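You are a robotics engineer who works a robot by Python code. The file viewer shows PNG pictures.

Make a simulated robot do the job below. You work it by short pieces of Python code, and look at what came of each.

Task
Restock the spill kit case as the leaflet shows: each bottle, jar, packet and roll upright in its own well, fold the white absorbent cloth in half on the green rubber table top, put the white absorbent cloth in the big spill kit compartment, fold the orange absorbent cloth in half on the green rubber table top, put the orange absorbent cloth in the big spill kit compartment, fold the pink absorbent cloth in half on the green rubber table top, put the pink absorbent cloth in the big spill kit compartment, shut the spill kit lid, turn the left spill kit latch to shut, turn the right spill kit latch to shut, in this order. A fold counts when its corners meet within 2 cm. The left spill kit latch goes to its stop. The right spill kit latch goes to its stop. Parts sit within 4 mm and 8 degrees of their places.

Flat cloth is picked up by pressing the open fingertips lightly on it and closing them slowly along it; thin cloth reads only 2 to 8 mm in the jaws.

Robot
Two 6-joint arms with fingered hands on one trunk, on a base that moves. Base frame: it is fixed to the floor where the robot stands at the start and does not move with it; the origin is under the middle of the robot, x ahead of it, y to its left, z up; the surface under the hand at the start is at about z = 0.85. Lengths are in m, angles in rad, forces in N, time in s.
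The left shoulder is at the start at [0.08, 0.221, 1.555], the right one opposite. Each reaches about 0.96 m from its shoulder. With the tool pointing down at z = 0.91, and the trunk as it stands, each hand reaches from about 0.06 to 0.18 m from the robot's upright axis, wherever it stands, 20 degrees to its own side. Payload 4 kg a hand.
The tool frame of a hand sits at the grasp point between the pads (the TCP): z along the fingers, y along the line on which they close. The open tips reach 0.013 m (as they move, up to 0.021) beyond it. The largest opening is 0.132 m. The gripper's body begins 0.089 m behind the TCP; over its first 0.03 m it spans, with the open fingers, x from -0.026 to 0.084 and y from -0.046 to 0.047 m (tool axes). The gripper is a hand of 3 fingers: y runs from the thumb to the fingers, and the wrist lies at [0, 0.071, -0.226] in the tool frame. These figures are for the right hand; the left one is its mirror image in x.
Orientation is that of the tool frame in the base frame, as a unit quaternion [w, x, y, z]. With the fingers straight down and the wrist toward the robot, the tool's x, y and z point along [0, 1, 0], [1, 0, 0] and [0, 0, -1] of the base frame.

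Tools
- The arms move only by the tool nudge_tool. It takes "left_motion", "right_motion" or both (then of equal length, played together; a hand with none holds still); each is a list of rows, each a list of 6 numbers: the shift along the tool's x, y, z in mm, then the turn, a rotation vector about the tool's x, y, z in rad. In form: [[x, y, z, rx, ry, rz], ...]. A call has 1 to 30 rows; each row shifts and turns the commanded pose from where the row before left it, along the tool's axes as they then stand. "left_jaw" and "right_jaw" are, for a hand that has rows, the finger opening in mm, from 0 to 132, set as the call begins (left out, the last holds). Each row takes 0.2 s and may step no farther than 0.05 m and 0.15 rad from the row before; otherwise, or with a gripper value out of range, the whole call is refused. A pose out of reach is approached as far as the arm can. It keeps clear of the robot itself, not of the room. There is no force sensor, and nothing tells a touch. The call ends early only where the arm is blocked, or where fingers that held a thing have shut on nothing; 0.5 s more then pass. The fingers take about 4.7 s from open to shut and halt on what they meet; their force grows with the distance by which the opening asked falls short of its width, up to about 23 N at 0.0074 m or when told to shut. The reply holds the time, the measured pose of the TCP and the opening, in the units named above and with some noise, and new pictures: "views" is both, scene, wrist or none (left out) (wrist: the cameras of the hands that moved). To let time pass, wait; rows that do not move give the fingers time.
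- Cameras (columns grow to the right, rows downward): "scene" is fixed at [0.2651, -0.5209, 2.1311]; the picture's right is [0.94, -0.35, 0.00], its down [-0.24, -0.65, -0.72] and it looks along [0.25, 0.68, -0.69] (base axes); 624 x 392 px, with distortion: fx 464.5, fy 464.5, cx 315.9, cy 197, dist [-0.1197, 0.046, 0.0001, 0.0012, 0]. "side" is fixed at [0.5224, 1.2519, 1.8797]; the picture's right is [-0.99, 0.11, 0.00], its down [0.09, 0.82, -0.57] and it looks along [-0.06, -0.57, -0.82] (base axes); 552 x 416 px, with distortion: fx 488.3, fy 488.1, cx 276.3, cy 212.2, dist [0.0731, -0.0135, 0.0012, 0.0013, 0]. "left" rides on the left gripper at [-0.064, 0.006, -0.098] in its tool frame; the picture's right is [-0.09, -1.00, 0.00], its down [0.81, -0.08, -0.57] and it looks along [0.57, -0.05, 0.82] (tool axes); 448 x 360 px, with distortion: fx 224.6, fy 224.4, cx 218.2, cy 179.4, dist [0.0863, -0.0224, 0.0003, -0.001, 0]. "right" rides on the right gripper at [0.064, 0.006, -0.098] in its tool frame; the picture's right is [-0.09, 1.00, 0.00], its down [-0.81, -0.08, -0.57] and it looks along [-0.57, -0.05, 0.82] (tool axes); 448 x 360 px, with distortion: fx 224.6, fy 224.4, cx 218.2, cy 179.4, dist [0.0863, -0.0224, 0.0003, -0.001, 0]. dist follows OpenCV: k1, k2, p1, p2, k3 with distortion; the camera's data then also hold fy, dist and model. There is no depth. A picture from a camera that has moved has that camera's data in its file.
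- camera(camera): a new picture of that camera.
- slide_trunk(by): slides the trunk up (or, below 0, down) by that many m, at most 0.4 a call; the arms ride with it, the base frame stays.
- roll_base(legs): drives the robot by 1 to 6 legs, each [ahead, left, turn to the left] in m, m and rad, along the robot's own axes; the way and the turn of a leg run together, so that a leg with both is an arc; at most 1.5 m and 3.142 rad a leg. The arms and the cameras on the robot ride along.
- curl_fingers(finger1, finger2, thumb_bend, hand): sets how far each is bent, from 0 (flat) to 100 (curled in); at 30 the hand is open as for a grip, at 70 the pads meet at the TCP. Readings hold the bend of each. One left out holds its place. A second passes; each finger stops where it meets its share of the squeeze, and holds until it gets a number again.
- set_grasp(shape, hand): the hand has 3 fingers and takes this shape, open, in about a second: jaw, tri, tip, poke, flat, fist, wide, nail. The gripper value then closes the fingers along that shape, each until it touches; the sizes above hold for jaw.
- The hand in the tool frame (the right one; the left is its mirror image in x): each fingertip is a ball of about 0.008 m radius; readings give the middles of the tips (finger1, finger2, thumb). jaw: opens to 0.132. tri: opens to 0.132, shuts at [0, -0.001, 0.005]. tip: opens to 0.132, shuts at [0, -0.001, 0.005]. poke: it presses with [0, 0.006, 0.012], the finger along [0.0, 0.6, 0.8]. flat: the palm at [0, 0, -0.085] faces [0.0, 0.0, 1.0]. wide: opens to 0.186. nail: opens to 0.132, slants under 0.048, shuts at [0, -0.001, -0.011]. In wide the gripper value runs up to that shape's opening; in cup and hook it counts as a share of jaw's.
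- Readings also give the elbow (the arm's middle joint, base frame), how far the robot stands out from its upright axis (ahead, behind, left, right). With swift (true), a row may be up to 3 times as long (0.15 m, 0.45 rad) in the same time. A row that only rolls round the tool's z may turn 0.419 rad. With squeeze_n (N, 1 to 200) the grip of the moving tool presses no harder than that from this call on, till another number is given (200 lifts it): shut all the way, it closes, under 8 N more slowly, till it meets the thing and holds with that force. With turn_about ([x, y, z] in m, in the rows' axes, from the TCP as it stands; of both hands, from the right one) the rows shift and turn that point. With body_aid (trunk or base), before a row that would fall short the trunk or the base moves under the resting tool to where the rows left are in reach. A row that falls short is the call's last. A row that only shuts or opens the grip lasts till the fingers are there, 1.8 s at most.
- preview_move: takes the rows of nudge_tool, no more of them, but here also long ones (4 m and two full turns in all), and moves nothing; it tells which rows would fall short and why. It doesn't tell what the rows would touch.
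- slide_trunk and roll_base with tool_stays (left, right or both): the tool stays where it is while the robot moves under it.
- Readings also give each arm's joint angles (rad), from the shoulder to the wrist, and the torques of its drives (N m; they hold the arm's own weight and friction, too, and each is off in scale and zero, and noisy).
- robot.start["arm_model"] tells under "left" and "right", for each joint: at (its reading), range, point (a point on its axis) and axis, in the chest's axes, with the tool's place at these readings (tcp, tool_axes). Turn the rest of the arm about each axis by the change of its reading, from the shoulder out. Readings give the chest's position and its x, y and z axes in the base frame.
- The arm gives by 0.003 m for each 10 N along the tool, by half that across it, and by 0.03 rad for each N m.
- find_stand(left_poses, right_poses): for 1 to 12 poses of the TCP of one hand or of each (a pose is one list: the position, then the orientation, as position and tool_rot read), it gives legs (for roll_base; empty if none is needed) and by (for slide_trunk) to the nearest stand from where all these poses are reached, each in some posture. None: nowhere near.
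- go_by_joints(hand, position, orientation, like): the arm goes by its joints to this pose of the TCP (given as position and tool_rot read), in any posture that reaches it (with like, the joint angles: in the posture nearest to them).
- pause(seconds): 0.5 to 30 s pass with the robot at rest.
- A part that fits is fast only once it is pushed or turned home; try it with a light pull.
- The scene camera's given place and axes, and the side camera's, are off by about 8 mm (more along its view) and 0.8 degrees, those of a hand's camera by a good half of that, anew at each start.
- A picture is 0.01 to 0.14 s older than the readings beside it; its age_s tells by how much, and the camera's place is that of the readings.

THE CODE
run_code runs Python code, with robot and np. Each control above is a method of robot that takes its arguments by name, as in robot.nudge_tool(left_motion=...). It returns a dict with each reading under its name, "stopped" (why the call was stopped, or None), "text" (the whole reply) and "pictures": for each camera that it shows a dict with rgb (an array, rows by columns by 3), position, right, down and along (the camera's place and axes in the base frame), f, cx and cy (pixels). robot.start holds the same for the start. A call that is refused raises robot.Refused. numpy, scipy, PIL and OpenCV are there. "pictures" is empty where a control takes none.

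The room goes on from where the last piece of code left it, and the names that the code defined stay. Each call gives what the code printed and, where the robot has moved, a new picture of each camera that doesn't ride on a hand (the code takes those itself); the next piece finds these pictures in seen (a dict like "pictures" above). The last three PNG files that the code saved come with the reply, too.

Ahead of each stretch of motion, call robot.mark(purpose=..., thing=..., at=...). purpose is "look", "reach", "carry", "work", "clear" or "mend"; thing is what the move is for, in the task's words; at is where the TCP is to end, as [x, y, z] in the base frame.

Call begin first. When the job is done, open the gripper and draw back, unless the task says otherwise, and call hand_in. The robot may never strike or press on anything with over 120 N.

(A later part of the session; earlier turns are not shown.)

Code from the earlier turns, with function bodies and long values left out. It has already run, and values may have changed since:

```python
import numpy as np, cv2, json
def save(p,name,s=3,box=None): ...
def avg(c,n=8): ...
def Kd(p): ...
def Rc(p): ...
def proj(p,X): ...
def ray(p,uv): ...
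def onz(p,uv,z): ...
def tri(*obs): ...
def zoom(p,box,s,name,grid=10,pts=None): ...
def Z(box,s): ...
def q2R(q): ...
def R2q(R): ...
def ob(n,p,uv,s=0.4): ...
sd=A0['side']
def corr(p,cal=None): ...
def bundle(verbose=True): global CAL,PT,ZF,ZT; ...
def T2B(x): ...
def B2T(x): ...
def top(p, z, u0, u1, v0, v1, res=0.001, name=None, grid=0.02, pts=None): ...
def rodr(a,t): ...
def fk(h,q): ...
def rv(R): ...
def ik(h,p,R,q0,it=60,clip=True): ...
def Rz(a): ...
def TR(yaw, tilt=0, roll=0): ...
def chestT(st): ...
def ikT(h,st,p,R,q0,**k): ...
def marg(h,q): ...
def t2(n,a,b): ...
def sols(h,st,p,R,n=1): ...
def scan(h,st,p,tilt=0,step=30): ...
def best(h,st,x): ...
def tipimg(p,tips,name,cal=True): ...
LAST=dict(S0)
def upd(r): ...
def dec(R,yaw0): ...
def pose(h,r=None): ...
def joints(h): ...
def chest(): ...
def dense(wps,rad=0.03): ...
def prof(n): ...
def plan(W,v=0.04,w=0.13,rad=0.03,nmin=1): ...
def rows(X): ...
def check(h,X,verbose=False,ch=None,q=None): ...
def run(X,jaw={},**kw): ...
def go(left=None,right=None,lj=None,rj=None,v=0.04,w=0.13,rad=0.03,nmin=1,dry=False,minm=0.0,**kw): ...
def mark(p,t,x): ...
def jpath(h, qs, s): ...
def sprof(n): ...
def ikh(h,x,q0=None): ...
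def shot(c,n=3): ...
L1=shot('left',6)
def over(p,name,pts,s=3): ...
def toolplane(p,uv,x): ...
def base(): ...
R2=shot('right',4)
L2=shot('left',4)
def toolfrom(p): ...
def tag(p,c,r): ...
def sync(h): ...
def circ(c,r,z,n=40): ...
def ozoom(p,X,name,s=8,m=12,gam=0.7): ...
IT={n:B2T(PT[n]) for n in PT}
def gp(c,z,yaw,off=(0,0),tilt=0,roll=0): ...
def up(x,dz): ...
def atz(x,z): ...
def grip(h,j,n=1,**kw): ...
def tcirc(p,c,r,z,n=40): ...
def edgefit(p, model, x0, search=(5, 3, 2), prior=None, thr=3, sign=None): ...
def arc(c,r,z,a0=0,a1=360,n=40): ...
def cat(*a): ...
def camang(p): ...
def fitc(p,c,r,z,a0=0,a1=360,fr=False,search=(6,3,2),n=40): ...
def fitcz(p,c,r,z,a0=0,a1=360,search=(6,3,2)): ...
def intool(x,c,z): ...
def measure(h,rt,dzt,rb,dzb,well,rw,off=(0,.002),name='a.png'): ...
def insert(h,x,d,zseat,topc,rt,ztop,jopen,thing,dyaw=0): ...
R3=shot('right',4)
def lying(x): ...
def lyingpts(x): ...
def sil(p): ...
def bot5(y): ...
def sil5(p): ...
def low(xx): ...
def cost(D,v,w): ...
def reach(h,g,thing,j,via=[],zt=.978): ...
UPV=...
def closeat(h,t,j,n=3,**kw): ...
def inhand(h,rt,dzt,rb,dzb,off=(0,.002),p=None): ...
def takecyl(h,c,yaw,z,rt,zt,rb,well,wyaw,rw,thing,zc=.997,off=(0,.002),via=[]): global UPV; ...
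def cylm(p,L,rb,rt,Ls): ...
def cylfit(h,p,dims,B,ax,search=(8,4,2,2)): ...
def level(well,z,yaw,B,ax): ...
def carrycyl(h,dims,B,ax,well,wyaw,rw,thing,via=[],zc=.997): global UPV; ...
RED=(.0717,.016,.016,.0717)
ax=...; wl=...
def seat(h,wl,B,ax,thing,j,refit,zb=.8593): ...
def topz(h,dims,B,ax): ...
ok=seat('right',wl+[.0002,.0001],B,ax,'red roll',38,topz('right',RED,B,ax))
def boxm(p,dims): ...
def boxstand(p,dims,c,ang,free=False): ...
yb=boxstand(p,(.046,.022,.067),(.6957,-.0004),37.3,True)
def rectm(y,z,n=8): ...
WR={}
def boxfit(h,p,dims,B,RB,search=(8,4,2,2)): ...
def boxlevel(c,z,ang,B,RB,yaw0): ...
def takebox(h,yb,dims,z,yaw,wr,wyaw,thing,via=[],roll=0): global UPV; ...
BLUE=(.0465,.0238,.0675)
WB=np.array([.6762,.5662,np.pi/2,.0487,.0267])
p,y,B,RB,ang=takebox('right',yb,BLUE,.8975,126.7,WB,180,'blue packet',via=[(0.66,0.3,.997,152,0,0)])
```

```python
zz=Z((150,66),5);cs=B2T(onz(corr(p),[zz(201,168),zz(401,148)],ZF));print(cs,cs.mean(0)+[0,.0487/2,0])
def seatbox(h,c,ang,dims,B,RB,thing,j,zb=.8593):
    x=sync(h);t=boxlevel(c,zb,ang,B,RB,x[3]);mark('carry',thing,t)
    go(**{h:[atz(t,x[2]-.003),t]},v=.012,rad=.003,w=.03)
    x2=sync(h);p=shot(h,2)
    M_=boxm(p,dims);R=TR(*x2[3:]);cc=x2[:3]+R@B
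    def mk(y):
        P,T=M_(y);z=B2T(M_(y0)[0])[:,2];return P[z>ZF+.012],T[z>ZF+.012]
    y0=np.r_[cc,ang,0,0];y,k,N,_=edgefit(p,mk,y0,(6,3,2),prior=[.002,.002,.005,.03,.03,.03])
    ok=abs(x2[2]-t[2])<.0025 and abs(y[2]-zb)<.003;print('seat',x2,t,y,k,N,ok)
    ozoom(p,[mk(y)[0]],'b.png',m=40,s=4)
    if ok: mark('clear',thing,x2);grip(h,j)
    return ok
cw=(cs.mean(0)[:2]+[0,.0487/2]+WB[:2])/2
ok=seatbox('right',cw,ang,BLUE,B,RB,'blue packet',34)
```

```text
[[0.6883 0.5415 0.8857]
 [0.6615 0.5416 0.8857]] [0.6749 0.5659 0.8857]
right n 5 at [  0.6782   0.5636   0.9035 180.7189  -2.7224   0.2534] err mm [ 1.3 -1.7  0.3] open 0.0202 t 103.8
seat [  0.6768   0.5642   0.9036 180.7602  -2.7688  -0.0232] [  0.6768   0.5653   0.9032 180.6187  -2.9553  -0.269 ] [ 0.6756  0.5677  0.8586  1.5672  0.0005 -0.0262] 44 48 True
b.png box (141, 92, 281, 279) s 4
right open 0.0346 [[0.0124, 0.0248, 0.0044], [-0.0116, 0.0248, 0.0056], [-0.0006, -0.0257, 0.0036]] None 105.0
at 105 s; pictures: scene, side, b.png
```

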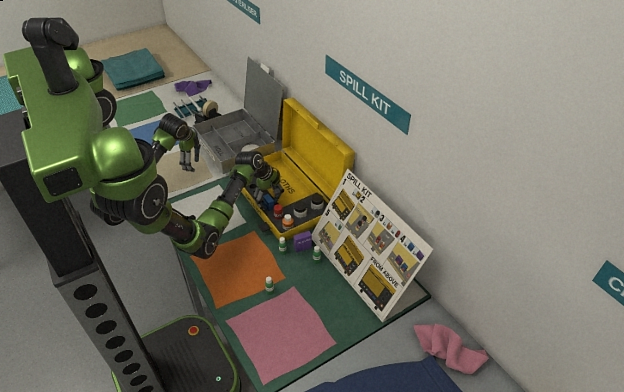

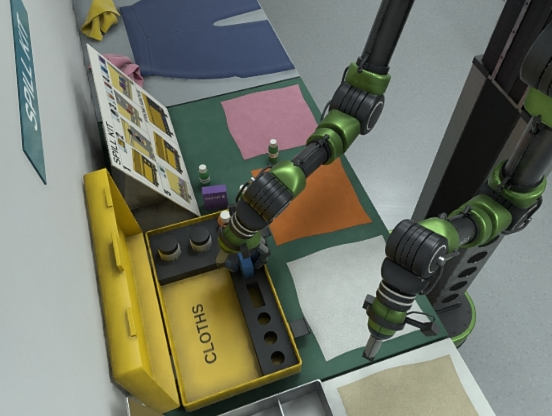

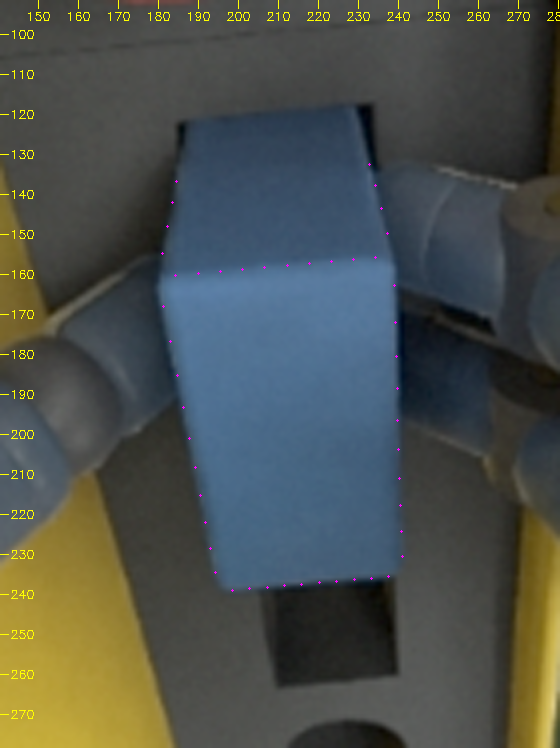

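```python
x=sync('right');print(x,LAST['right_opening'],LAST['clock'])
cp=np.array([.692,.346])
for ro in(-8,-12,-16):
    g=gp(cp,0.899,78.4,(0,0),roll=ro)
    X=go(right=[atz(x,.978),np.r_[.675,.46,.978,125,0,ro*.7],atz(g,.972),g],dry=True,rad=[.025,.08,.025],v=.045)
    print(ro,ikh('right',atz(g,.997),[-.3,.4,1.4,-.66,-1.9,-1.3]))
```

```text
[  0.6767   0.5632   0.9029 180.7135  -2.7911   0.0179] 0.0346 105.0
check right 23 ((-0.068, 17, 4), 0.0001, 0.1, array([-0.3301,  0.3434,  1.4189, -0.7162, -1.9558, -1.2002]))
-8 (array([-0.3332,  0.4025,  1.6267, -0.8136, -2.0071, -1.4063]), np.float64(0.05349551926354156))
check right 23 ((-0.034, 17, 4), 0.0001, 0.1, array([-0.3461,  0.3054,  1.4661, -0.7391, -1.9238, -1.1572]))
-12 (array([-0.348 ,  0.3656,  1.673 , -0.8305, -2.0071, -1.365 ]), np.float64(0.039952881278629546))
check right 23 ((0.004, 17, 4), 0.0, 0.1, array([-0.3628,  0.2686,  1.5071, -0.7633, -1.8895, -1.1107]))
-16 (array([-0.3637,  0.329 ,  1.7146, -0.8483, -2.0071, -1.3207]), np.float64(0.02573506932085111))
at 105 s; pictures: none, as the robot has not moved
```

```python
g=gp(cp,0.899,78.4,(0,0),roll=-14)
wp=[atz(x,.975),np.r_[.678,.46,.975,135,0,-8],np.r_[g[0],g[1],.972,92,0,-14],atz(g,.943),g]
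X=go(right=wp,dry=True,rad=[.025,.08,.02,.01],v=.045)
pv=robot.preview_move(right_motion=rows(X['right']));print(pv['text'].split('\n')[0])
if 'every row' in pv['text']:
    mark('reach','purple packet',g)
    go(right=wp,rad=[.025,.08,.02,.01],v=.045,rj=37)
    print(sync('right'),g);p=shot('right',3)
    yb=boxstand(p,(.060,.0238,.0675),cp,-11.6,True)
```

```text
check right 22 ((0.029, 18, 4), 0.0, 0.14, array([-0.3544,  0.2869,  1.4874, -0.751 , -1.9069, -1.1344]))
every row is in reach
check right 22 ((0.029, 18, 4), 0.0, 0.14, array([-0.3544,  0.2869,  1.4874, -0.751 , -1.9069, -1.1344]))
right n 22 at [  0.6925   0.3457   0.899   78.4231   0.1257 -14.0074] err mm [ 0.5 -0.3  0. ] open 0.0381 t 110.0
[  0.6917   0.3459   0.899   78.4973   0.0238 -14.0285] [  0.692   0.346   0.899  78.4     0.    -14.   ]
box [ 0.6915  0.3458 -0.1776  0.0596  0.0236  0.0689] -10.173911874755543 55 70
a.png box (129, 33, 277, 276) s 5
at 110 s; pictures: scene, side, a.png
```

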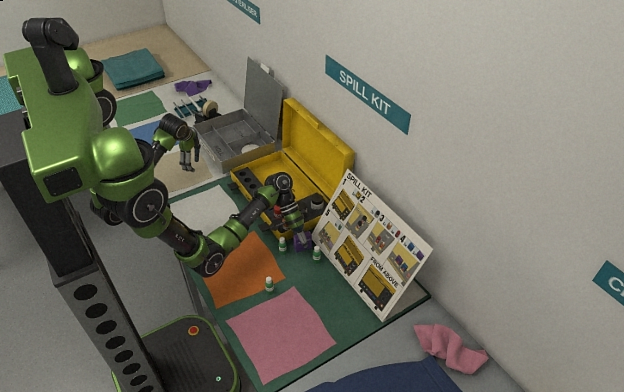

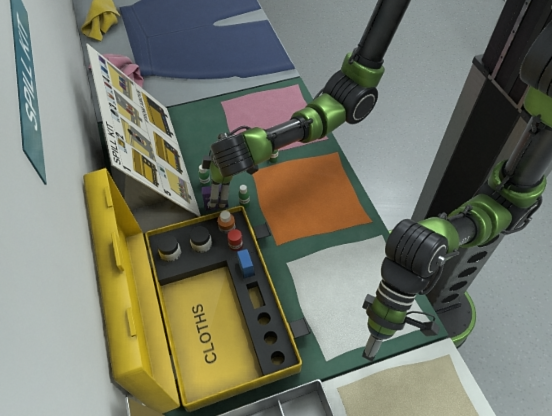

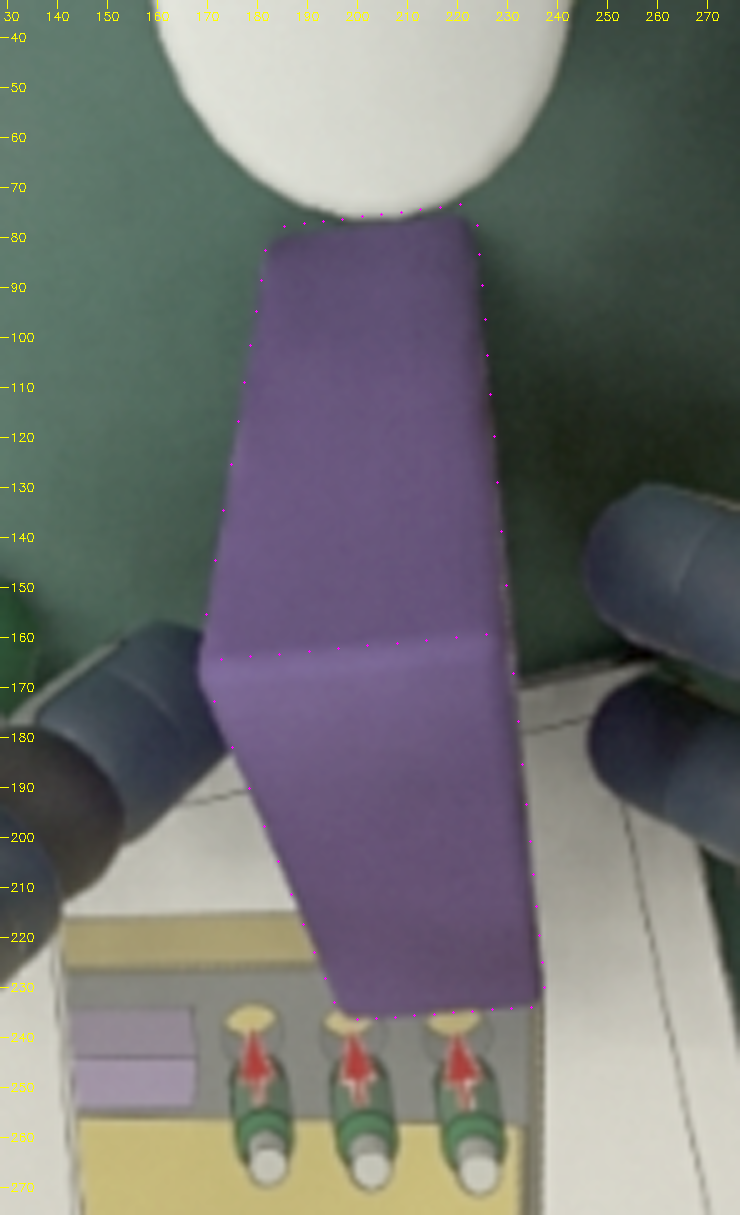

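```python
PURP=(.060,.0238,.0675)
M_=boxm(p,PURP);y0=np.r_[.692,.346,ZT,np.radians(-10.5),0,0];keep=B2T(M_(y0)[0])[:,2]>ZT+.002
def mk(y):
    P,T=M_(np.r_[y[0],y[1],ZT,y[2],0,0]);return P[keep],T[keep]
yb,k,N,_=edgefit(p,mk,[.692,.346,np.radians(-10.5)],(4,2,2),prior=[.003,.003,.1]);print(yb,np.degrees(yb[2]),k,N)
WP=np.array([.6756,.637,np.pi/2,.0627,.0267])
h='right';yaw=90+np.degrees(yb[2])
g=closeat(h,gp(yb[:2],.899,yaw,(0,-.0003),roll=-14),0)
R=TR(*g[3:]);B=R.T@(np.r_[yb[:2],ZT]-g[:3]);RB=R.T@Rz(yb[2]);ang=np.pi/2
mark('carry','purple packet',boxlevel(WP,.859,ang,B,RB,180))
go(right=[up(g,.007)],v=.005)
p=shot(h,2);y,B2,RB2,k,M_=boxfit(h,p,PURP,B,RB);ozoom(p,[M_(y)[0]],'b.png',m=40,s=4)
if k>.55 and np.linalg.norm(B2-B)<.005:
    B,RB=B2,RB2;w=boxlevel(WP,ZF+.011,ang,B,RB,180);UPV=.016;x=sync(h);print(w)
    wp=[atz(x,.925)+[0,0,0,3,0,0],np.r_[x[0]-.003,x[1],1.0,118,-1,-14],atz(w,1.0),w]
    r=go(right=wp,rad=[.015,.025,.03],v=.033);UPV=.022
    p=shot(h,3);y,B,RB,k,M_=boxfit(h,p,PURP,B,RB,(4,2,2))
    ozoom(p,[M_(y)[0],rectm(WP,ZF)[0]],'a.png',m=30,s=5)
```

```text
[ 0.693   0.3452 -0.1737] -9.951165324260948 39 60
right closed 0.0221 [[0.0119, 0.0181, 0.0054], [-0.012, 0.0169, 0.0047], [0.0, -0.0179, 0.0028]] None [  0.693    0.3451   0.8992  80.1322   0.0473 -13.9298] 111.4
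right n 2 at [  0.6944   0.3457   0.906   80.1445   0.222  -14.0172] err mm [ 1.4  0.7 -0.2] open 0.0218 t 112.3
 box bottom [0.6913 0.3442 0.8602] ang -12.020862896314052 lean [2.3487 3.1322] in tool [ 0.013  -0.0021  0.0439] [ 0.2713 -0.06    0.9606] 46/70
b.png box (137, 32, 281, 275) s 4
[  0.6763   0.6376   0.9425 182.2711  -3.4415 -15.771 ]
right n 19 at [  0.6788   0.6381   0.9427 181.6383  -3.3101 -15.6568] err mm [2.6 0.4 0.2] open 0.0211 t 116.6
 box bottom [0.6761 0.6378 0.8975] ang 89.78329401576637 lean [2.0644 0.8735] in tool [ 0.0132 -0.0012  0.0436] [ 0.287  -0.0219  0.9577] 55/70
a.png box (144, 27, 266, 265) s 5
at 117 s; pictures: scene, side, b.png, a.png
```

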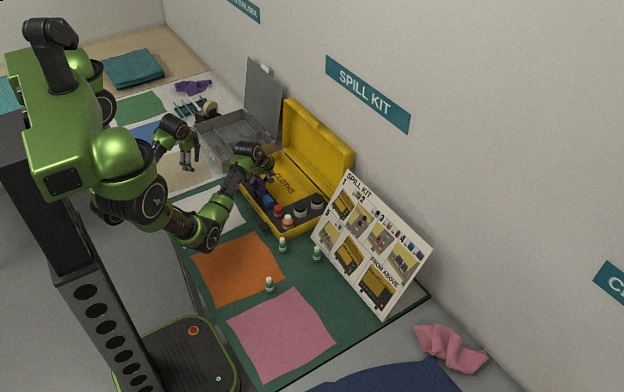

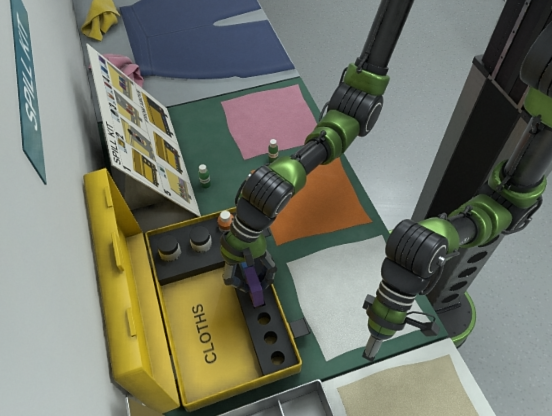

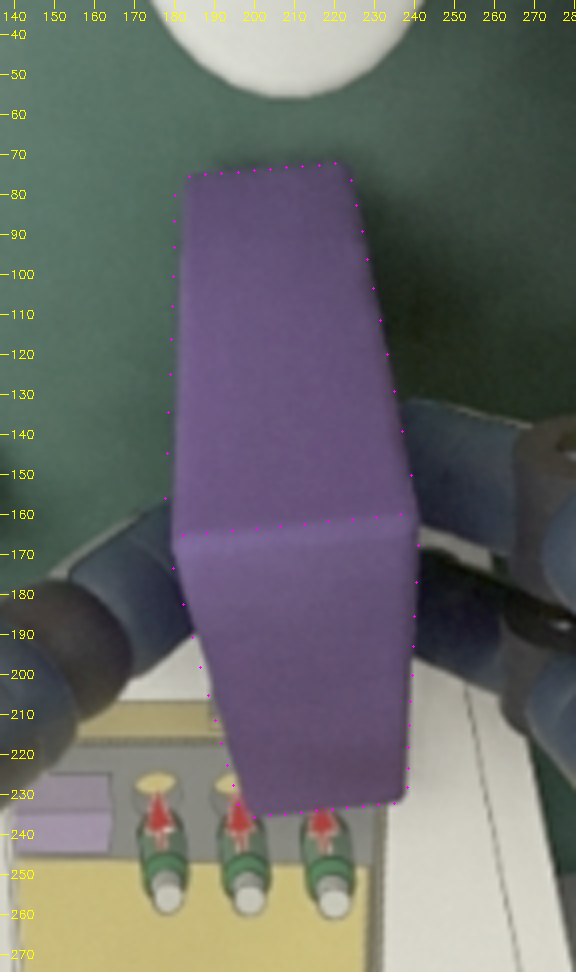

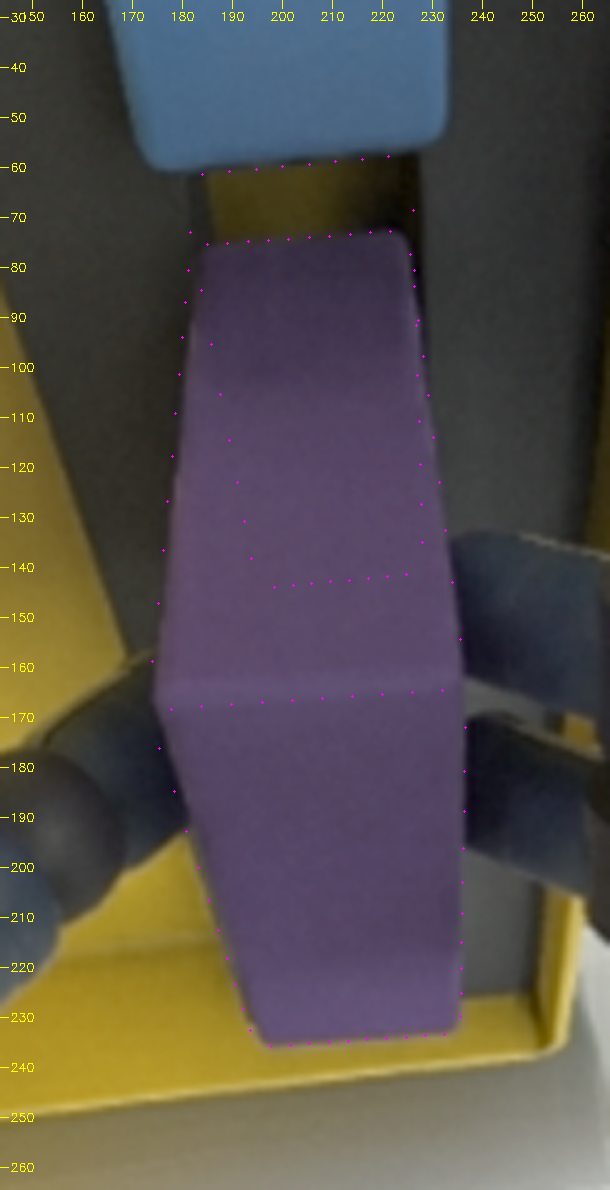

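```python
x=sync('right');P0=B2T(M_(y)[0]);keep=~((P0[:,2]>y[2]+.066)&(P0[:,1]<y[1]-.028))
def mk(yy):
    P,T=M_(yy);return P[keep],T[keep]
y2,k,N,_=edgefit(p,mk,y-[0,0,0,0,0,.01],(2,2),prior=[.003,.003,.001,.05,.05,.05]);print(y,y2,k,N)
c,e,n,d=M_.fr(y2);R=TR(*x[3:]);B=R.T@(c-x[:3]);RB=R.T@np.array([e,n,d]).T
zz=Z((144,27),5);print(B2T(onz(corr(p),[zz(187,185),zz(420,185)],ZF)))
ok=seatbox('right',(.6750,.6368),ang,PURP,B,RB,'purple packet',34)
```

```text
[0.6761 0.6378 0.8975 1.567  0.036  0.0152] [0.6761 0.6372 0.8978 1.5662 0.0354 0.0438] 47 60
[[0.6883 0.6067 0.8857]
 [0.6614 0.6091 0.8857]]
right n 7 at [  0.6762   0.6355   0.9061 182.1798  -1.3296 -18.3046] err mm [ 1.4 -0.7  1.5] open 0.0211 t 118.5
seat [  0.6749   0.6361   0.9064 182.2168  -1.2552 -18.494 ] [  0.6748   0.6362   0.9046 182.0698  -1.2394 -18.3199] [ 0.6752  0.6396  0.8596  1.582  -0.0056 -0.0332] 33 50 True
b.png box (135, 75, 276, 275) s 4
right open 0.0349 [[0.0116, 0.0238, 0.0044], [-0.0121, 0.025, 0.0052], [0.0001, -0.0265, 0.004]] None 120.2
at 120 s; pictures: scene, side, b.png
```

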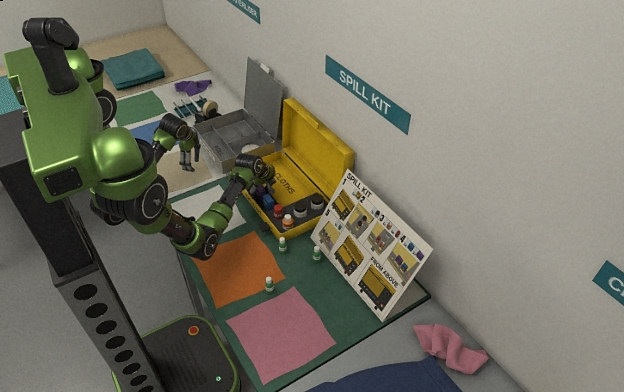

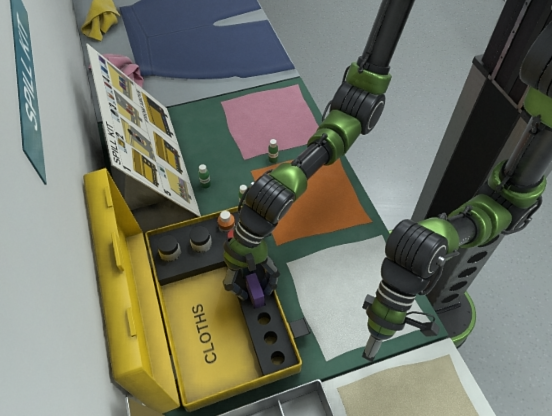

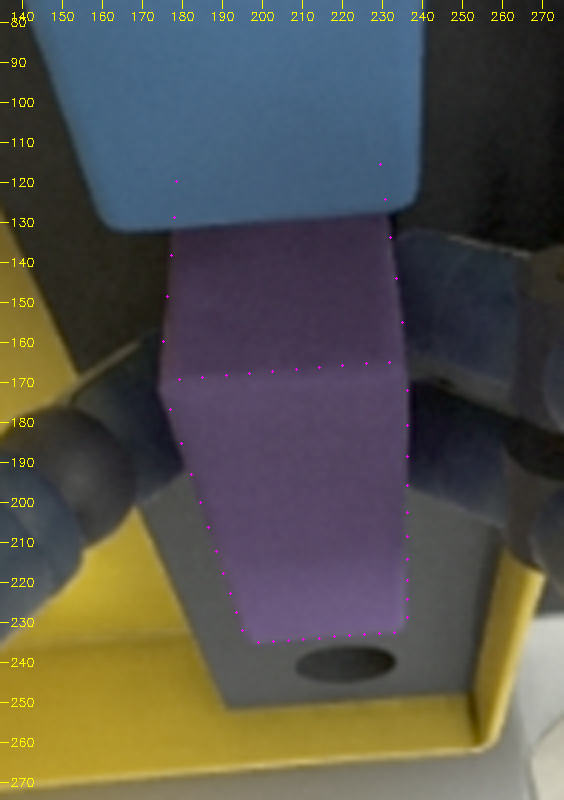

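```python
xr=sync('right');xl=sync('left')
g=gp(IT['gC'],0.900,-160,(0,.002))
wr=[atz(xr,.985),np.r_[.58,.40,.995,160,0,-5],np.r_[.44,.04,1.0,120,0,0]]
wl_=[np.r_[.52,.70,.985,-145,0,0],atz(g,.98),g]
X=go(left=wl_,right=wr,dry=True,rad=[.04,.025],v=.045)
print([round(float(np.linalg.norm(a[:2]-b[:2])),2) for a,b in zip(X['left'],X['right'])])
pv=robot.preview_move(left_motion=rows(X['left']),right_motion=rows(X['right']));print(pv['text'].split('\n')[0])
print(X['right'][:6])
```

```text
check left 19 ((0.201, 3, 2), 0.0001, 0.15, array([-0.781 ,  0.3469,  1.4239, -0.624 , -1.4534, -2.0385]))
check right 19 ((0.126, 16, 2), 0.0001, 0.16, array([ 0.6483, -0.2141,  2.3983, -0.2539, -1.5269, -2.8184]))
[0.27, 0.26, 0.23, 0.2, 0.18, 0.16, 0.14, 0.12, 0.11, 0.1, 0.11, 0.12, 0.14, 0.16, 0.2, 0.24, 0.29, 0.33, 0.36, 0.38]
left hand would fall short: row 9 (row 9: the arm would meet the other arm; short by 0.033 m and 0.017 rad; the last pose is in reach with the trunk moved by -0.2 m; with body_aid the robot looks for a place from which the rows are in reach)
[[  0.6759   0.6355   0.9054 182.2618  -1.4332 -18.5296]
 [  0.6759   0.6355   0.9141 182.2618  -1.4332 -18.5296]
 [  0.6759   0.6355   0.9314 182.2618  -1.4332 -18.5296]
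 [  0.6757   0.6351   0.9533 182.2245  -1.4308 -18.507 ]
 [  0.6685   0.6175   0.9827 180.5596  -1.3236 -17.4951]
 [  0.652    0.5768   0.9875 176.7167  -1.0762 -15.1596]]
at 120 s; pictures: scene, side
```

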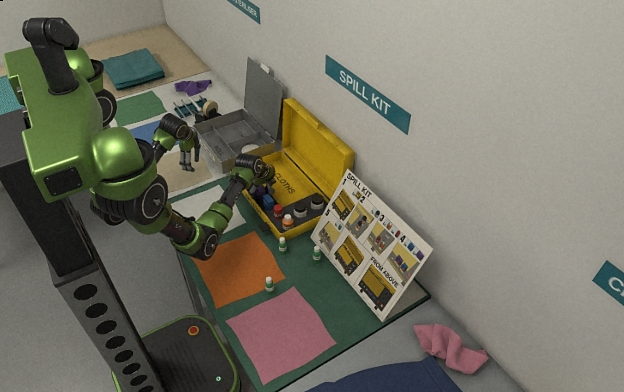

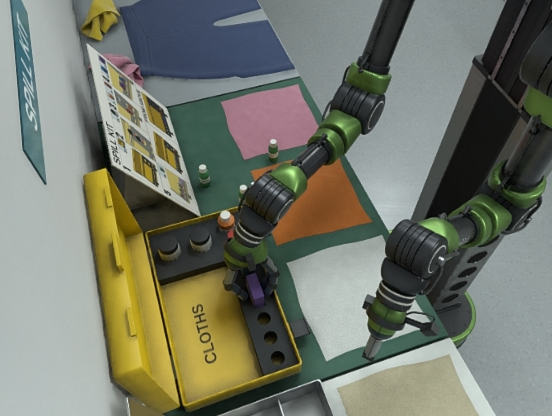

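```python
XR=plan({'right':wr},rad=[.025,.08],v=.045)['right'];XL=plan({'left':wl_},rad=[.06,.025],v=.045)['left']
k=8
XL=np.vstack([np.repeat(XL[:1],k,0),XL]);XR=np.vstack([XR,np.repeat(XR[-1:],len(XL)-len(XR),0)])
print(len(XL),[round(float(np.linalg.norm(a[:2]-b[:2])),2) for a,b in zip(XL,XR)])
pv=robot.preview_move(left_motion=rows(XL),right_motion=rows(XR));print(pv['text'].split('\n')[0])
if 'every row' in pv['text']:
    mark('reach','green bottle',g)
    run({'left':XL,'right':XR},{'left':40})
    print(sync('left'),g);p=shot('left',3);a=camang(p)
    f1=fitcz(p,IT['gC'],.0092,.924);f2=fitc(p,IT['gC'],.013,ZT,a-70,a+70,fr=True);print(f1,f2,IT['gC'])
    ozoom(p,[circ(f1[0],.0092,f1[0][2]),circ(f2[0],f2[0][2],ZT),circ(f2[0],f2[0][2],.905)],'a.png',m=50,s=6)
```

```text
27 [0.27, 0.27, 0.27, 0.27, 0.28, 0.3, 0.33, 0.36, 0.4, 0.42, 0.42, 0.42, 0.41, 0.41, 0.42, 0.42, 0.43, 0.43, 0.43, 0.41, 0.38, 0.38, 0.38, 0.38, 0.38, 0.38, 0.38]
every row is in reach
left n 26 at [   0.6228    0.367     0.901  -160.086     0.0551    0.1004] err mm [-1.2 -0.6  1. ] open 0.0413 t 126.6
right n 26 at [  0.4394   0.0407   1.002  120.1091   0.3203   0.1252] err mm [-0.6  0.7  2. ] open 0.0352 t 126.6
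[   0.6229    0.3676    0.9009 -160.0511    0.036    -0.007 ] [   0.624     0.3676    0.9    -160.        0.        0.    ]
(array([0.6252, 0.3648, 0.9228]), '43/50') (array([0.6246, 0.3654, 0.0132]), '33/40') [0.6221 0.3669 0.9234]
a.png box (149, 68, 305, 277) s 6
at 127 s; pictures: scene, side, a.png
```

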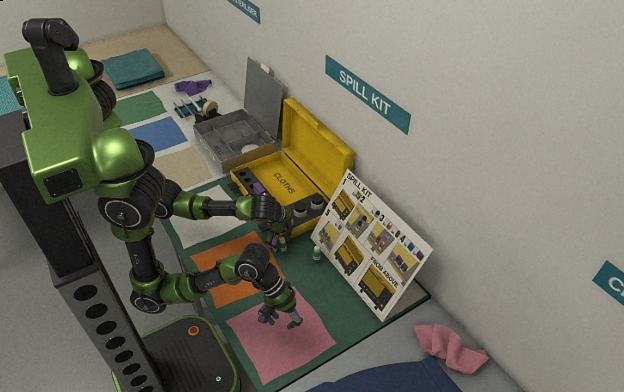

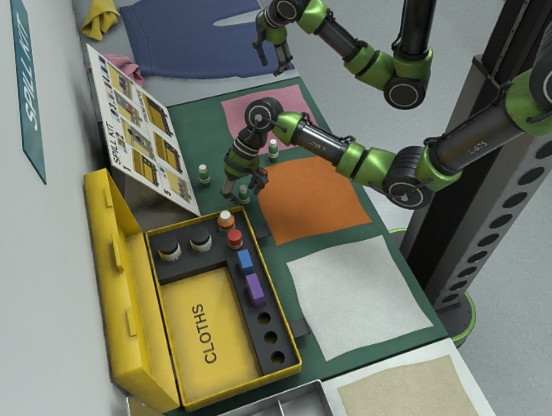

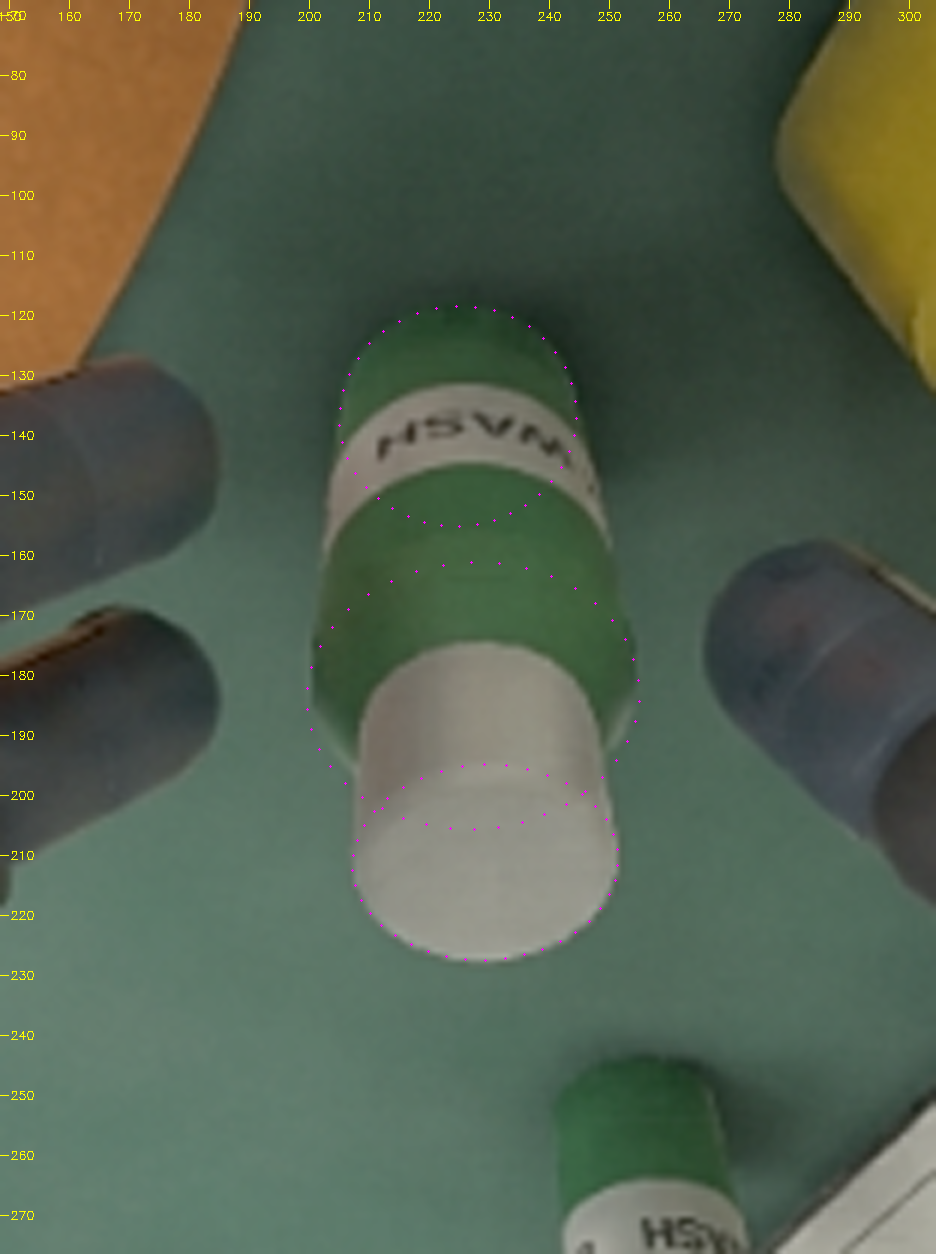

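```python
def tipfit(p,show=None):
    h=p['cam'];q=corr(p);tips=p['tips'].copy();sx=1 if h=='right' else -1
    tips[0,0]=.012*sx;tips[1,0]=-.012*sx;tips[2,0]=0;tips[:2,2]=.005;tips[2,2]=.004;tips[:2,1]=tips[:2,1].mean()
    out=[];pts=[]
    for i,t0 in enumerate(tips):
        def m(y):
            t=(t0+[y[0],y[1],0])@p['tR'].T+p['tp'];d=t-q['position'];d/=np.linalg.norm(d)
            dirn=p['tR']@np.array([0,-np.sign(t0[1])*.6,.8]);a=dirn-d*(dirn@d);a/=np.linalg.norm(a);b=np.cross(d,a)
            th=np.linspace(-1.2,1.2,25)
            return t+.008*(np.outer(np.cos(th),a)+np.outer(np.sin(th),b)),(-np.outer(np.sin(th),a)+np.outer(np.cos(th),b))
        y,k,N,_=edgefit(p,m,[0,0],(6,3,2),prior=[.005,.005]);out.append((t0,y,k,proj(q,(t0+[y[0],y[1],0])@p['tR'].T+p['tp'])));pts.append(m(y)[0])
        print(h,i,t0,'seen offset mm',y*1000,k,N)
    if show: ozoom(p,pts,show,m=20,s=6)
    return out
TL=[(pp,tipfit(pp,nm)) for pp,nm in((p,'a.png'),(L2,None),(L1,None))]
TRr=[(pp,tipfit(pp,nm)) for pp,nm in((R3,'b.png'),(R2,None))]
```

```text
left 0 [-0.012   0.0281  0.005 ] seen offset mm [0.4384 0.3891] 23 25
left 1 [0.012  0.0281 0.005 ] seen offset mm [-0.3364  0.451 ] 23 25
left 2 [ 0.     -0.0294  0.004 ] seen offset mm [-0.6407  0.8849] 19 25
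a.png box (146, 107, 305, 213) s 6
left 0 [-0.012   0.0295  0.005 ] seen offset mm [ 0.0314 -1.0175] 25 25
left 1 [0.012  0.0295 0.005 ] seen offset mm [-0.768  -0.8806] 24 25
left 2 [ 0.     -0.0296  0.004 ] seen offset mm [-0.7649 -0.9441] 19 25
left 0 [-0.012   0.0295  0.005 ] seen offset mm [-0.0389 -0.7576] 25 25
left 1 [0.012  0.0295 0.005 ] seen offset mm [-0.8511 -0.6001] 24 25
left 2 [ 0.     -0.0296  0.004 ] seen offset mm [-0.9673 -0.3585] 23 25
right 0 [0.012 0.022 0.005] seen offset mm [-0.5784  0.9979] 21 25
right 1 [-0.012  0.022  0.005] seen offset mm [0.3423 1.0425] 22 25
right 2 [ 0.     -0.0223  0.004 ] seen offset mm [0.466  1.4727] 19 25
b.png box (149, 110, 274, 209) s 6
right 0 [0.012  0.0398 0.005 ] seen offset mm [-0.1626  1.9589] 20 25
right 1 [-0.012   0.0398  0.005 ] seen offset mm [0.5383 2.0363] 18 25
right 2 [ 0.    -0.041  0.004] seen offset mm [1.0672 2.4106] 19 25
at 127 s; pictures: a.png, b.png
```

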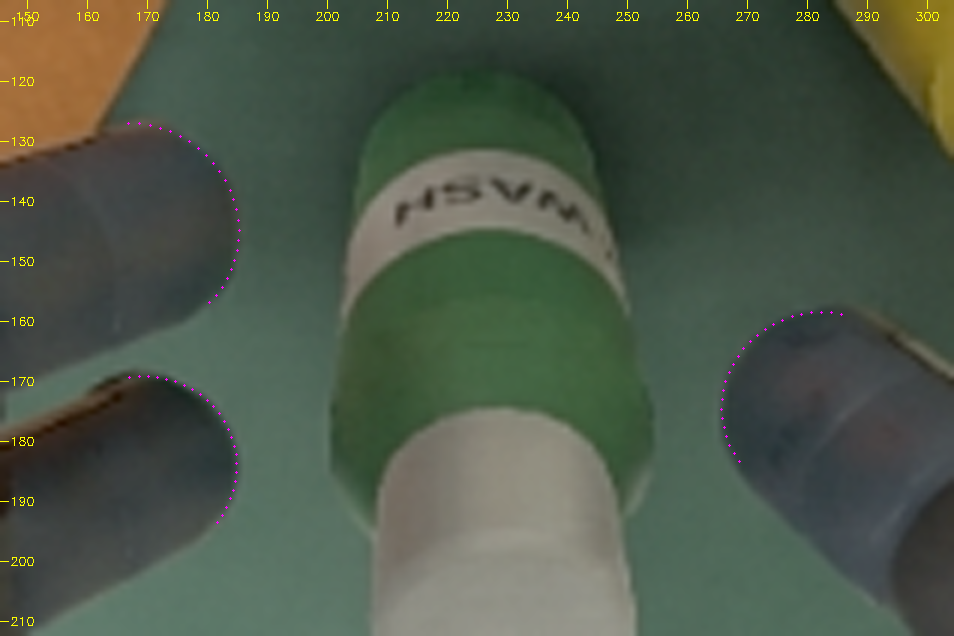

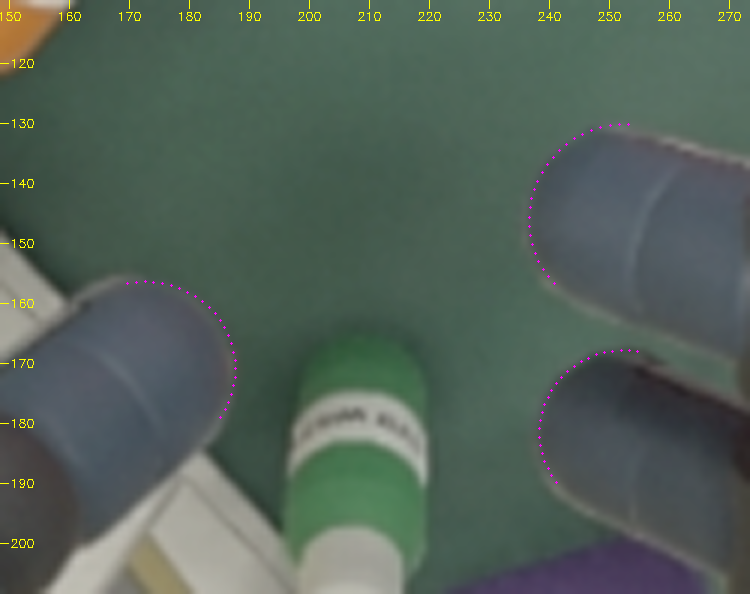

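```python
GRN=(.0715,.0131,.0092,.051)
def takeg(h,c,yaw,z,well,wyaw,via=[]):
    g=closeat(h,gp(c,z,yaw,(0,.0015)),0)
    mark('carry','green bottle',gp(well,g[2]+.0075,wyaw,(0,.0015)))
    go(**{h:[up(g,.007)]},v=.005)
    p=shot(h,2);B0=np.array([0,.0005,g[2]-ZT-.0012])
    y,B,ax,k=cylfit(h,p,GRN,B0,np.array([0,-.04,1.]))
    ozoom(p,[cylm(p,*GRN)(y)[0]],'b.png',m=40,s=4)
    if k<.55 or abs(B[2]-B0[2])>.003 or ax[2]<np.cos(np.radians(7)): raise RuntimeError('doubtful')
    return carrycyl(h,GRN,B,ax,np.array(well[:2]),wyaw,.0144,'green bottle',via=via)
print(ikh('left',gp(IT['F_g3'],.907,-158),[.14,.16,1.78,-.14,-1.26,-2.94]),ikh('left',gp(IT['F_g3'],.997,-158),[.14,.16,1.78,-.14,-1.26,-2.94]))
y,B,ax,wl=takeg('left',(.6249,.3651),-160,.900,IT['F_g3'],-156)
```

```text
(array([ 0.1504,  0.1113,  1.7607, -0.1579, -1.1933, -2.9011]), np.float64(3.050257882142649e-06)) (array([ 0.151 ,  0.1866,  1.9402, -0.1474, -1.445 , -2.9416]), np.float64(5.2241813791200466e-05))
left closed 0.0189 [[-0.012, 0.0187, 0.0051], [0.0119, 0.0184, 0.0049], [0.0005, -0.0174, 0.0048]] None [   0.6264    0.366     0.9001 -160.0598    0.0165   -0.0333] 127.9
left n 2 at [   0.6267    0.3647    0.9067 -160.086     0.0551    0.1004] err mm [ 0.3 -1.4 -0.4] open 0.0198 t 129.0
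 cyl bottom [0.6259 0.3657 0.8602] lean deg [-2.9543 -1.541 ] in tool [-0.0008  0.0009  0.0464] [-0.0073 -0.0572  0.9983] 52/76
b.png box (152, 75, 284, 265) s 4
left n 23 at [   0.6786    0.7874    0.9426 -156.2569   -3.0731    0.5268] err mm [-0.2 -0.2 -0.4] open 0.0189 t 134.7
 cyl bottom [0.6755 0.7867 0.8951] lean deg [ 1.1514 -0.001 ] in tool [-0.0005  0.0011  0.0474] [-0.0156 -0.0343  0.9993] 55/76
 well (array([0.6768, 0.7859]), '38/40') prior [0.6754 0.7865] corr mm [ 1.3439 -0.826 ]
a.png box (165, 79, 275, 255) s 5
at 135 s; pictures: scene, side, b.png, a.png
```

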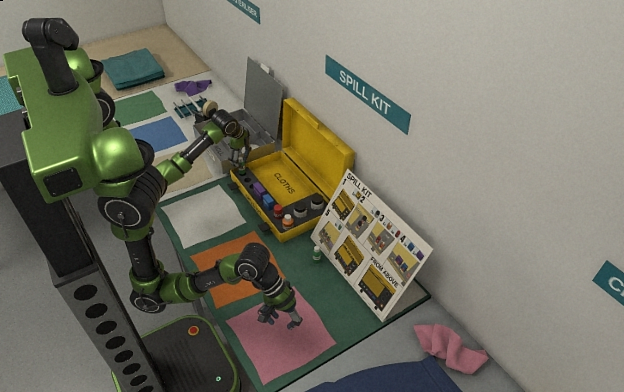

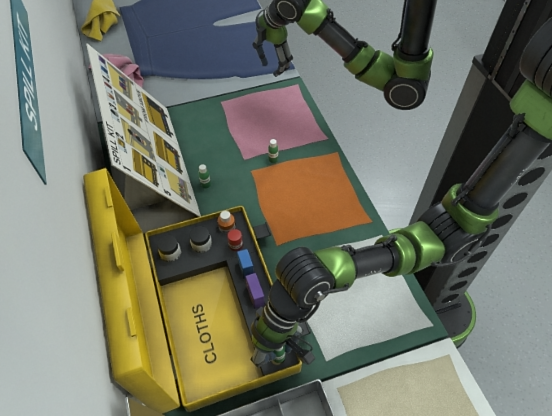

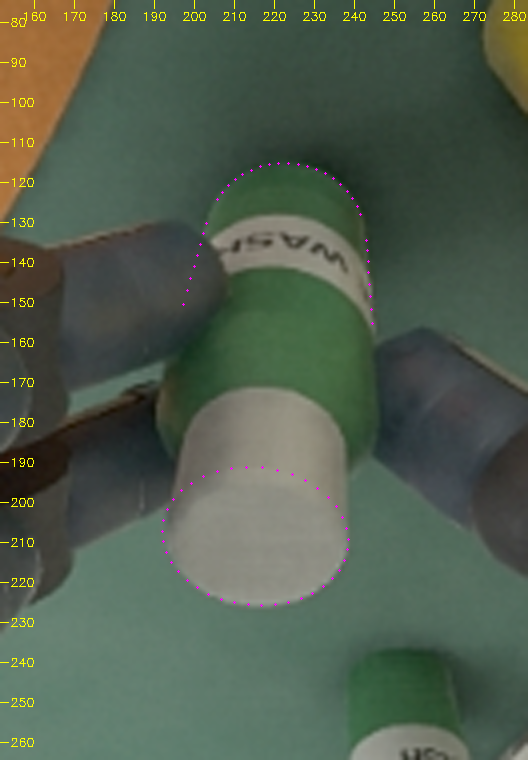

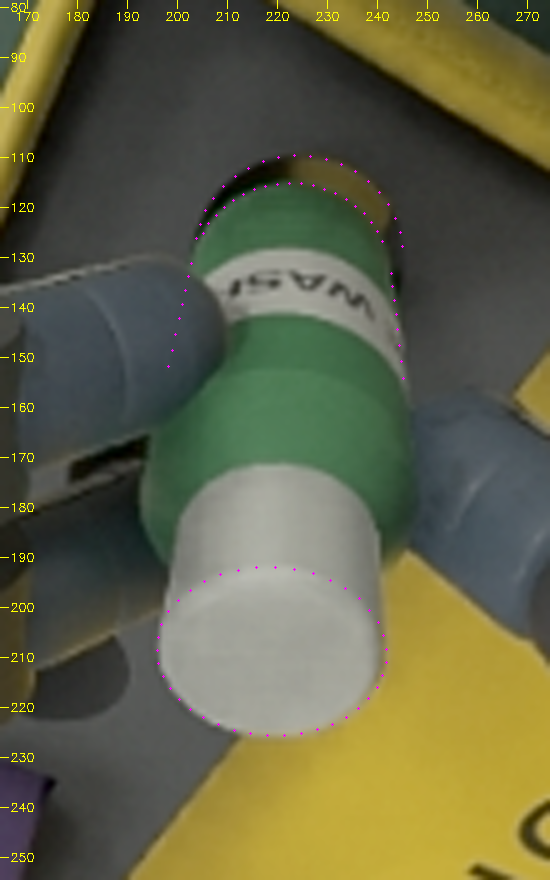

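```python
def lookg(h,c,p):
    a=camang(p);f1=fitcz(p,c,.0092,.923,search=(8,3,2));f2=fitc(p,f1[0],.0131,ZT,a-70,a+70,search=(4,2,2));print(f1,f2,c)
    ozoom(p,[circ(f1[0],.0092,f1[0][2]),circ(f2[0],.0131,ZT)],'c.png',m=50,s=4);return (f1[0][:2]+f2[0])/2
ok=seat('left',wl,B,ax,'green bottle',31,topz('left',GRN,B,ax))
if ok:
    c=IT['gB'][:2]+[.002,-.002];g=gp(c,0.900,-162,(0,.0015))
    p=reach('left',g,'green bottle',39,via=[(0.64,0.5,.985,-160,0,0)])
    cg=lookg('left',c,p)
```

```text
left n 5 at [   0.6783    0.7867    0.9071 -156.2636   -2.3021    1.0361] err mm [-0.9 -0.5  0.4] open 0.0189 t 136.1
 top (array([0.6766, 0.7853, 0.9305]), '41/50')
seat [   0.6785    0.7871    0.907  -156.1509   -2.2837    0.9107] 0.8590022919385895 True
left open 0.0317 [[-0.0122, 0.0229, 0.0054], [0.0125, 0.0231, 0.0045], [0.0001, -0.0245, 0.0038]] None 137.2
left n 21 at [   0.7062    0.2669    0.8996 -161.9334   -0.0139   -0.2558] err mm [ 0.9 -0.4 -0.4] open 0.0403 t 142.6
[   0.7065    0.2674    0.8994 -161.9359    0.0162   -0.3483] [   0.7053    0.2673    0.9    -162.        0.        0.    ]
(array([0.7054, 0.2663, 0.9219]), '27/50') (array([0.7042, 0.2682]), '40/40') [0.7039 0.2668]
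c.png box (151, 63, 296, 273) s 4
at 143 s; pictures: scene, side, c.png
```

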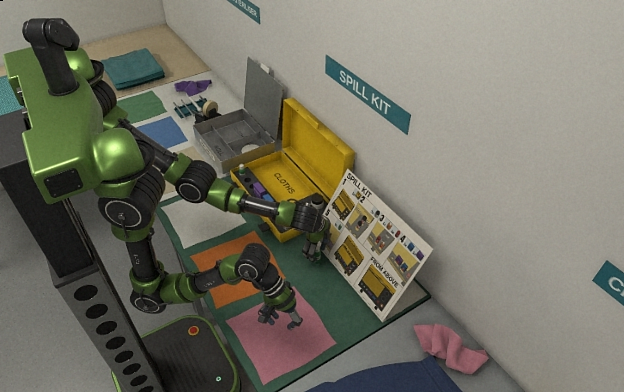

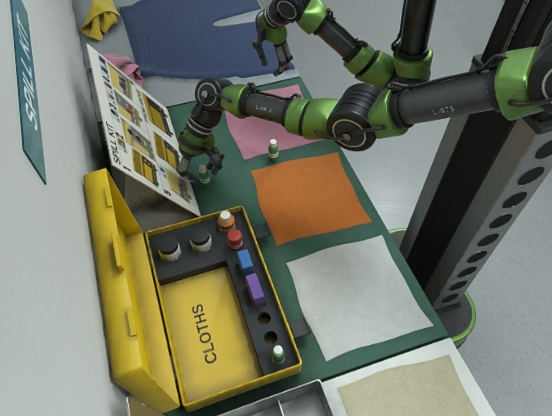

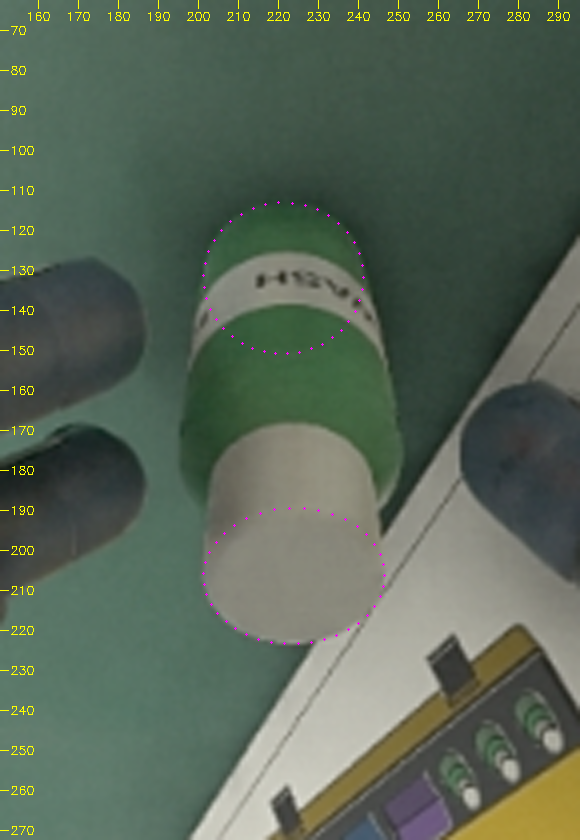

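```python
y,B,ax,wl=takeg('left',(.7044,.2678),-162,.900,IT['F_g2'][:2]+[.0013,-.0006],-162,via=[(0.66,0.45,.997,-162,0,0)])
if np.linalg.norm(wl-y[:2])<.003 and np.degrees(np.linalg.norm(y[3:]))<3:
    ok=seat('left',wl,B,ax,'green bottle',31,topz('left',GRN,B,ax))
    if ok:
        c=IT['gA'][:2]+[.002,-.001];g=gp(c,0.900,-167,(0,.0015))
        p=reach('left',g,'green bottle',39,via=[])
        cg=lookg('left',c,p)
```

```text
left closed 0.0202 [[-0.0113, 0.0173, 0.0041], [0.0117, 0.0155, 0.0052], [0.0, -0.018, 0.0039]] None [   0.7059    0.2683    0.9005 -161.9178   -0.1292    0.2479] 144.0
left n 2 at [   0.7055    0.2672    0.9068 -161.934    -0.242     0.2697] err mm [-0.4 -1.  -0.7] open 0.0205 t 144.9
 cyl bottom [0.7056 0.2689 0.8595] lean deg [-2.6821 -0.872 ] in tool [-0.0012 -0.0005  0.0472] [-0.0043 -0.0514  0.9987] 49/76
b.png box (156, 74, 287, 263) s 4
left n 24 at [   0.6801    0.74      0.9441 -161.9888   -2.6736   -0.0593] err mm [ 0.7 -0.3  0.3] open 0.0202 t 151.0
 cyl bottom [0.6772 0.7414 0.8968] lean deg [ 2.4839 -0.2799] in tool [-0.0018  0.0004  0.0472] [-0.0171 -0.0078  0.9998] 56/76
 well (array([0.6769, 0.7409]), '40/40') prior [0.6772 0.7407] corr mm [-0.2248 -0.5023]
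a.png box (170, 75, 278, 254) s 5
left n 5 at [   0.6783    0.7391    0.907  -161.9396   -0.4851    1.4631] err mm [ 0.3 -1.1  0.5] open 0.0202 t 152.5
 top (array([0.6778, 0.7397, 0.9307]), '44/50')
seat [   0.6784    0.7396    0.907  -161.9969   -0.4408    1.3984] 0.8591799090489398 True
left open 0.0314 [[-0.0119, 0.0233, 0.0051], [0.0119, 0.0228, 0.0048], [0.0005, -0.0235, 0.0041]] None 153.9
left n 21 at [   0.5039    0.2429    0.9    -167.024    -0.1939    0.1222] err mm [-0.4 -0.   0. ] open 0.0394 t 159.4
[   0.5041    0.2434    0.9    -166.9703   -0.2005   -0.0188] [   0.5044    0.2429    0.9    -167.        0.        0.    ]
(array([0.5053, 0.2399, 0.9219]), '34/50') (array([0.5042, 0.2419]), '26/40') [0.5029 0.2426]
c.png box (154, 67, 299, 277) s 4
at 159 s; pictures: scene, side, b.png, a.png, c.png
```

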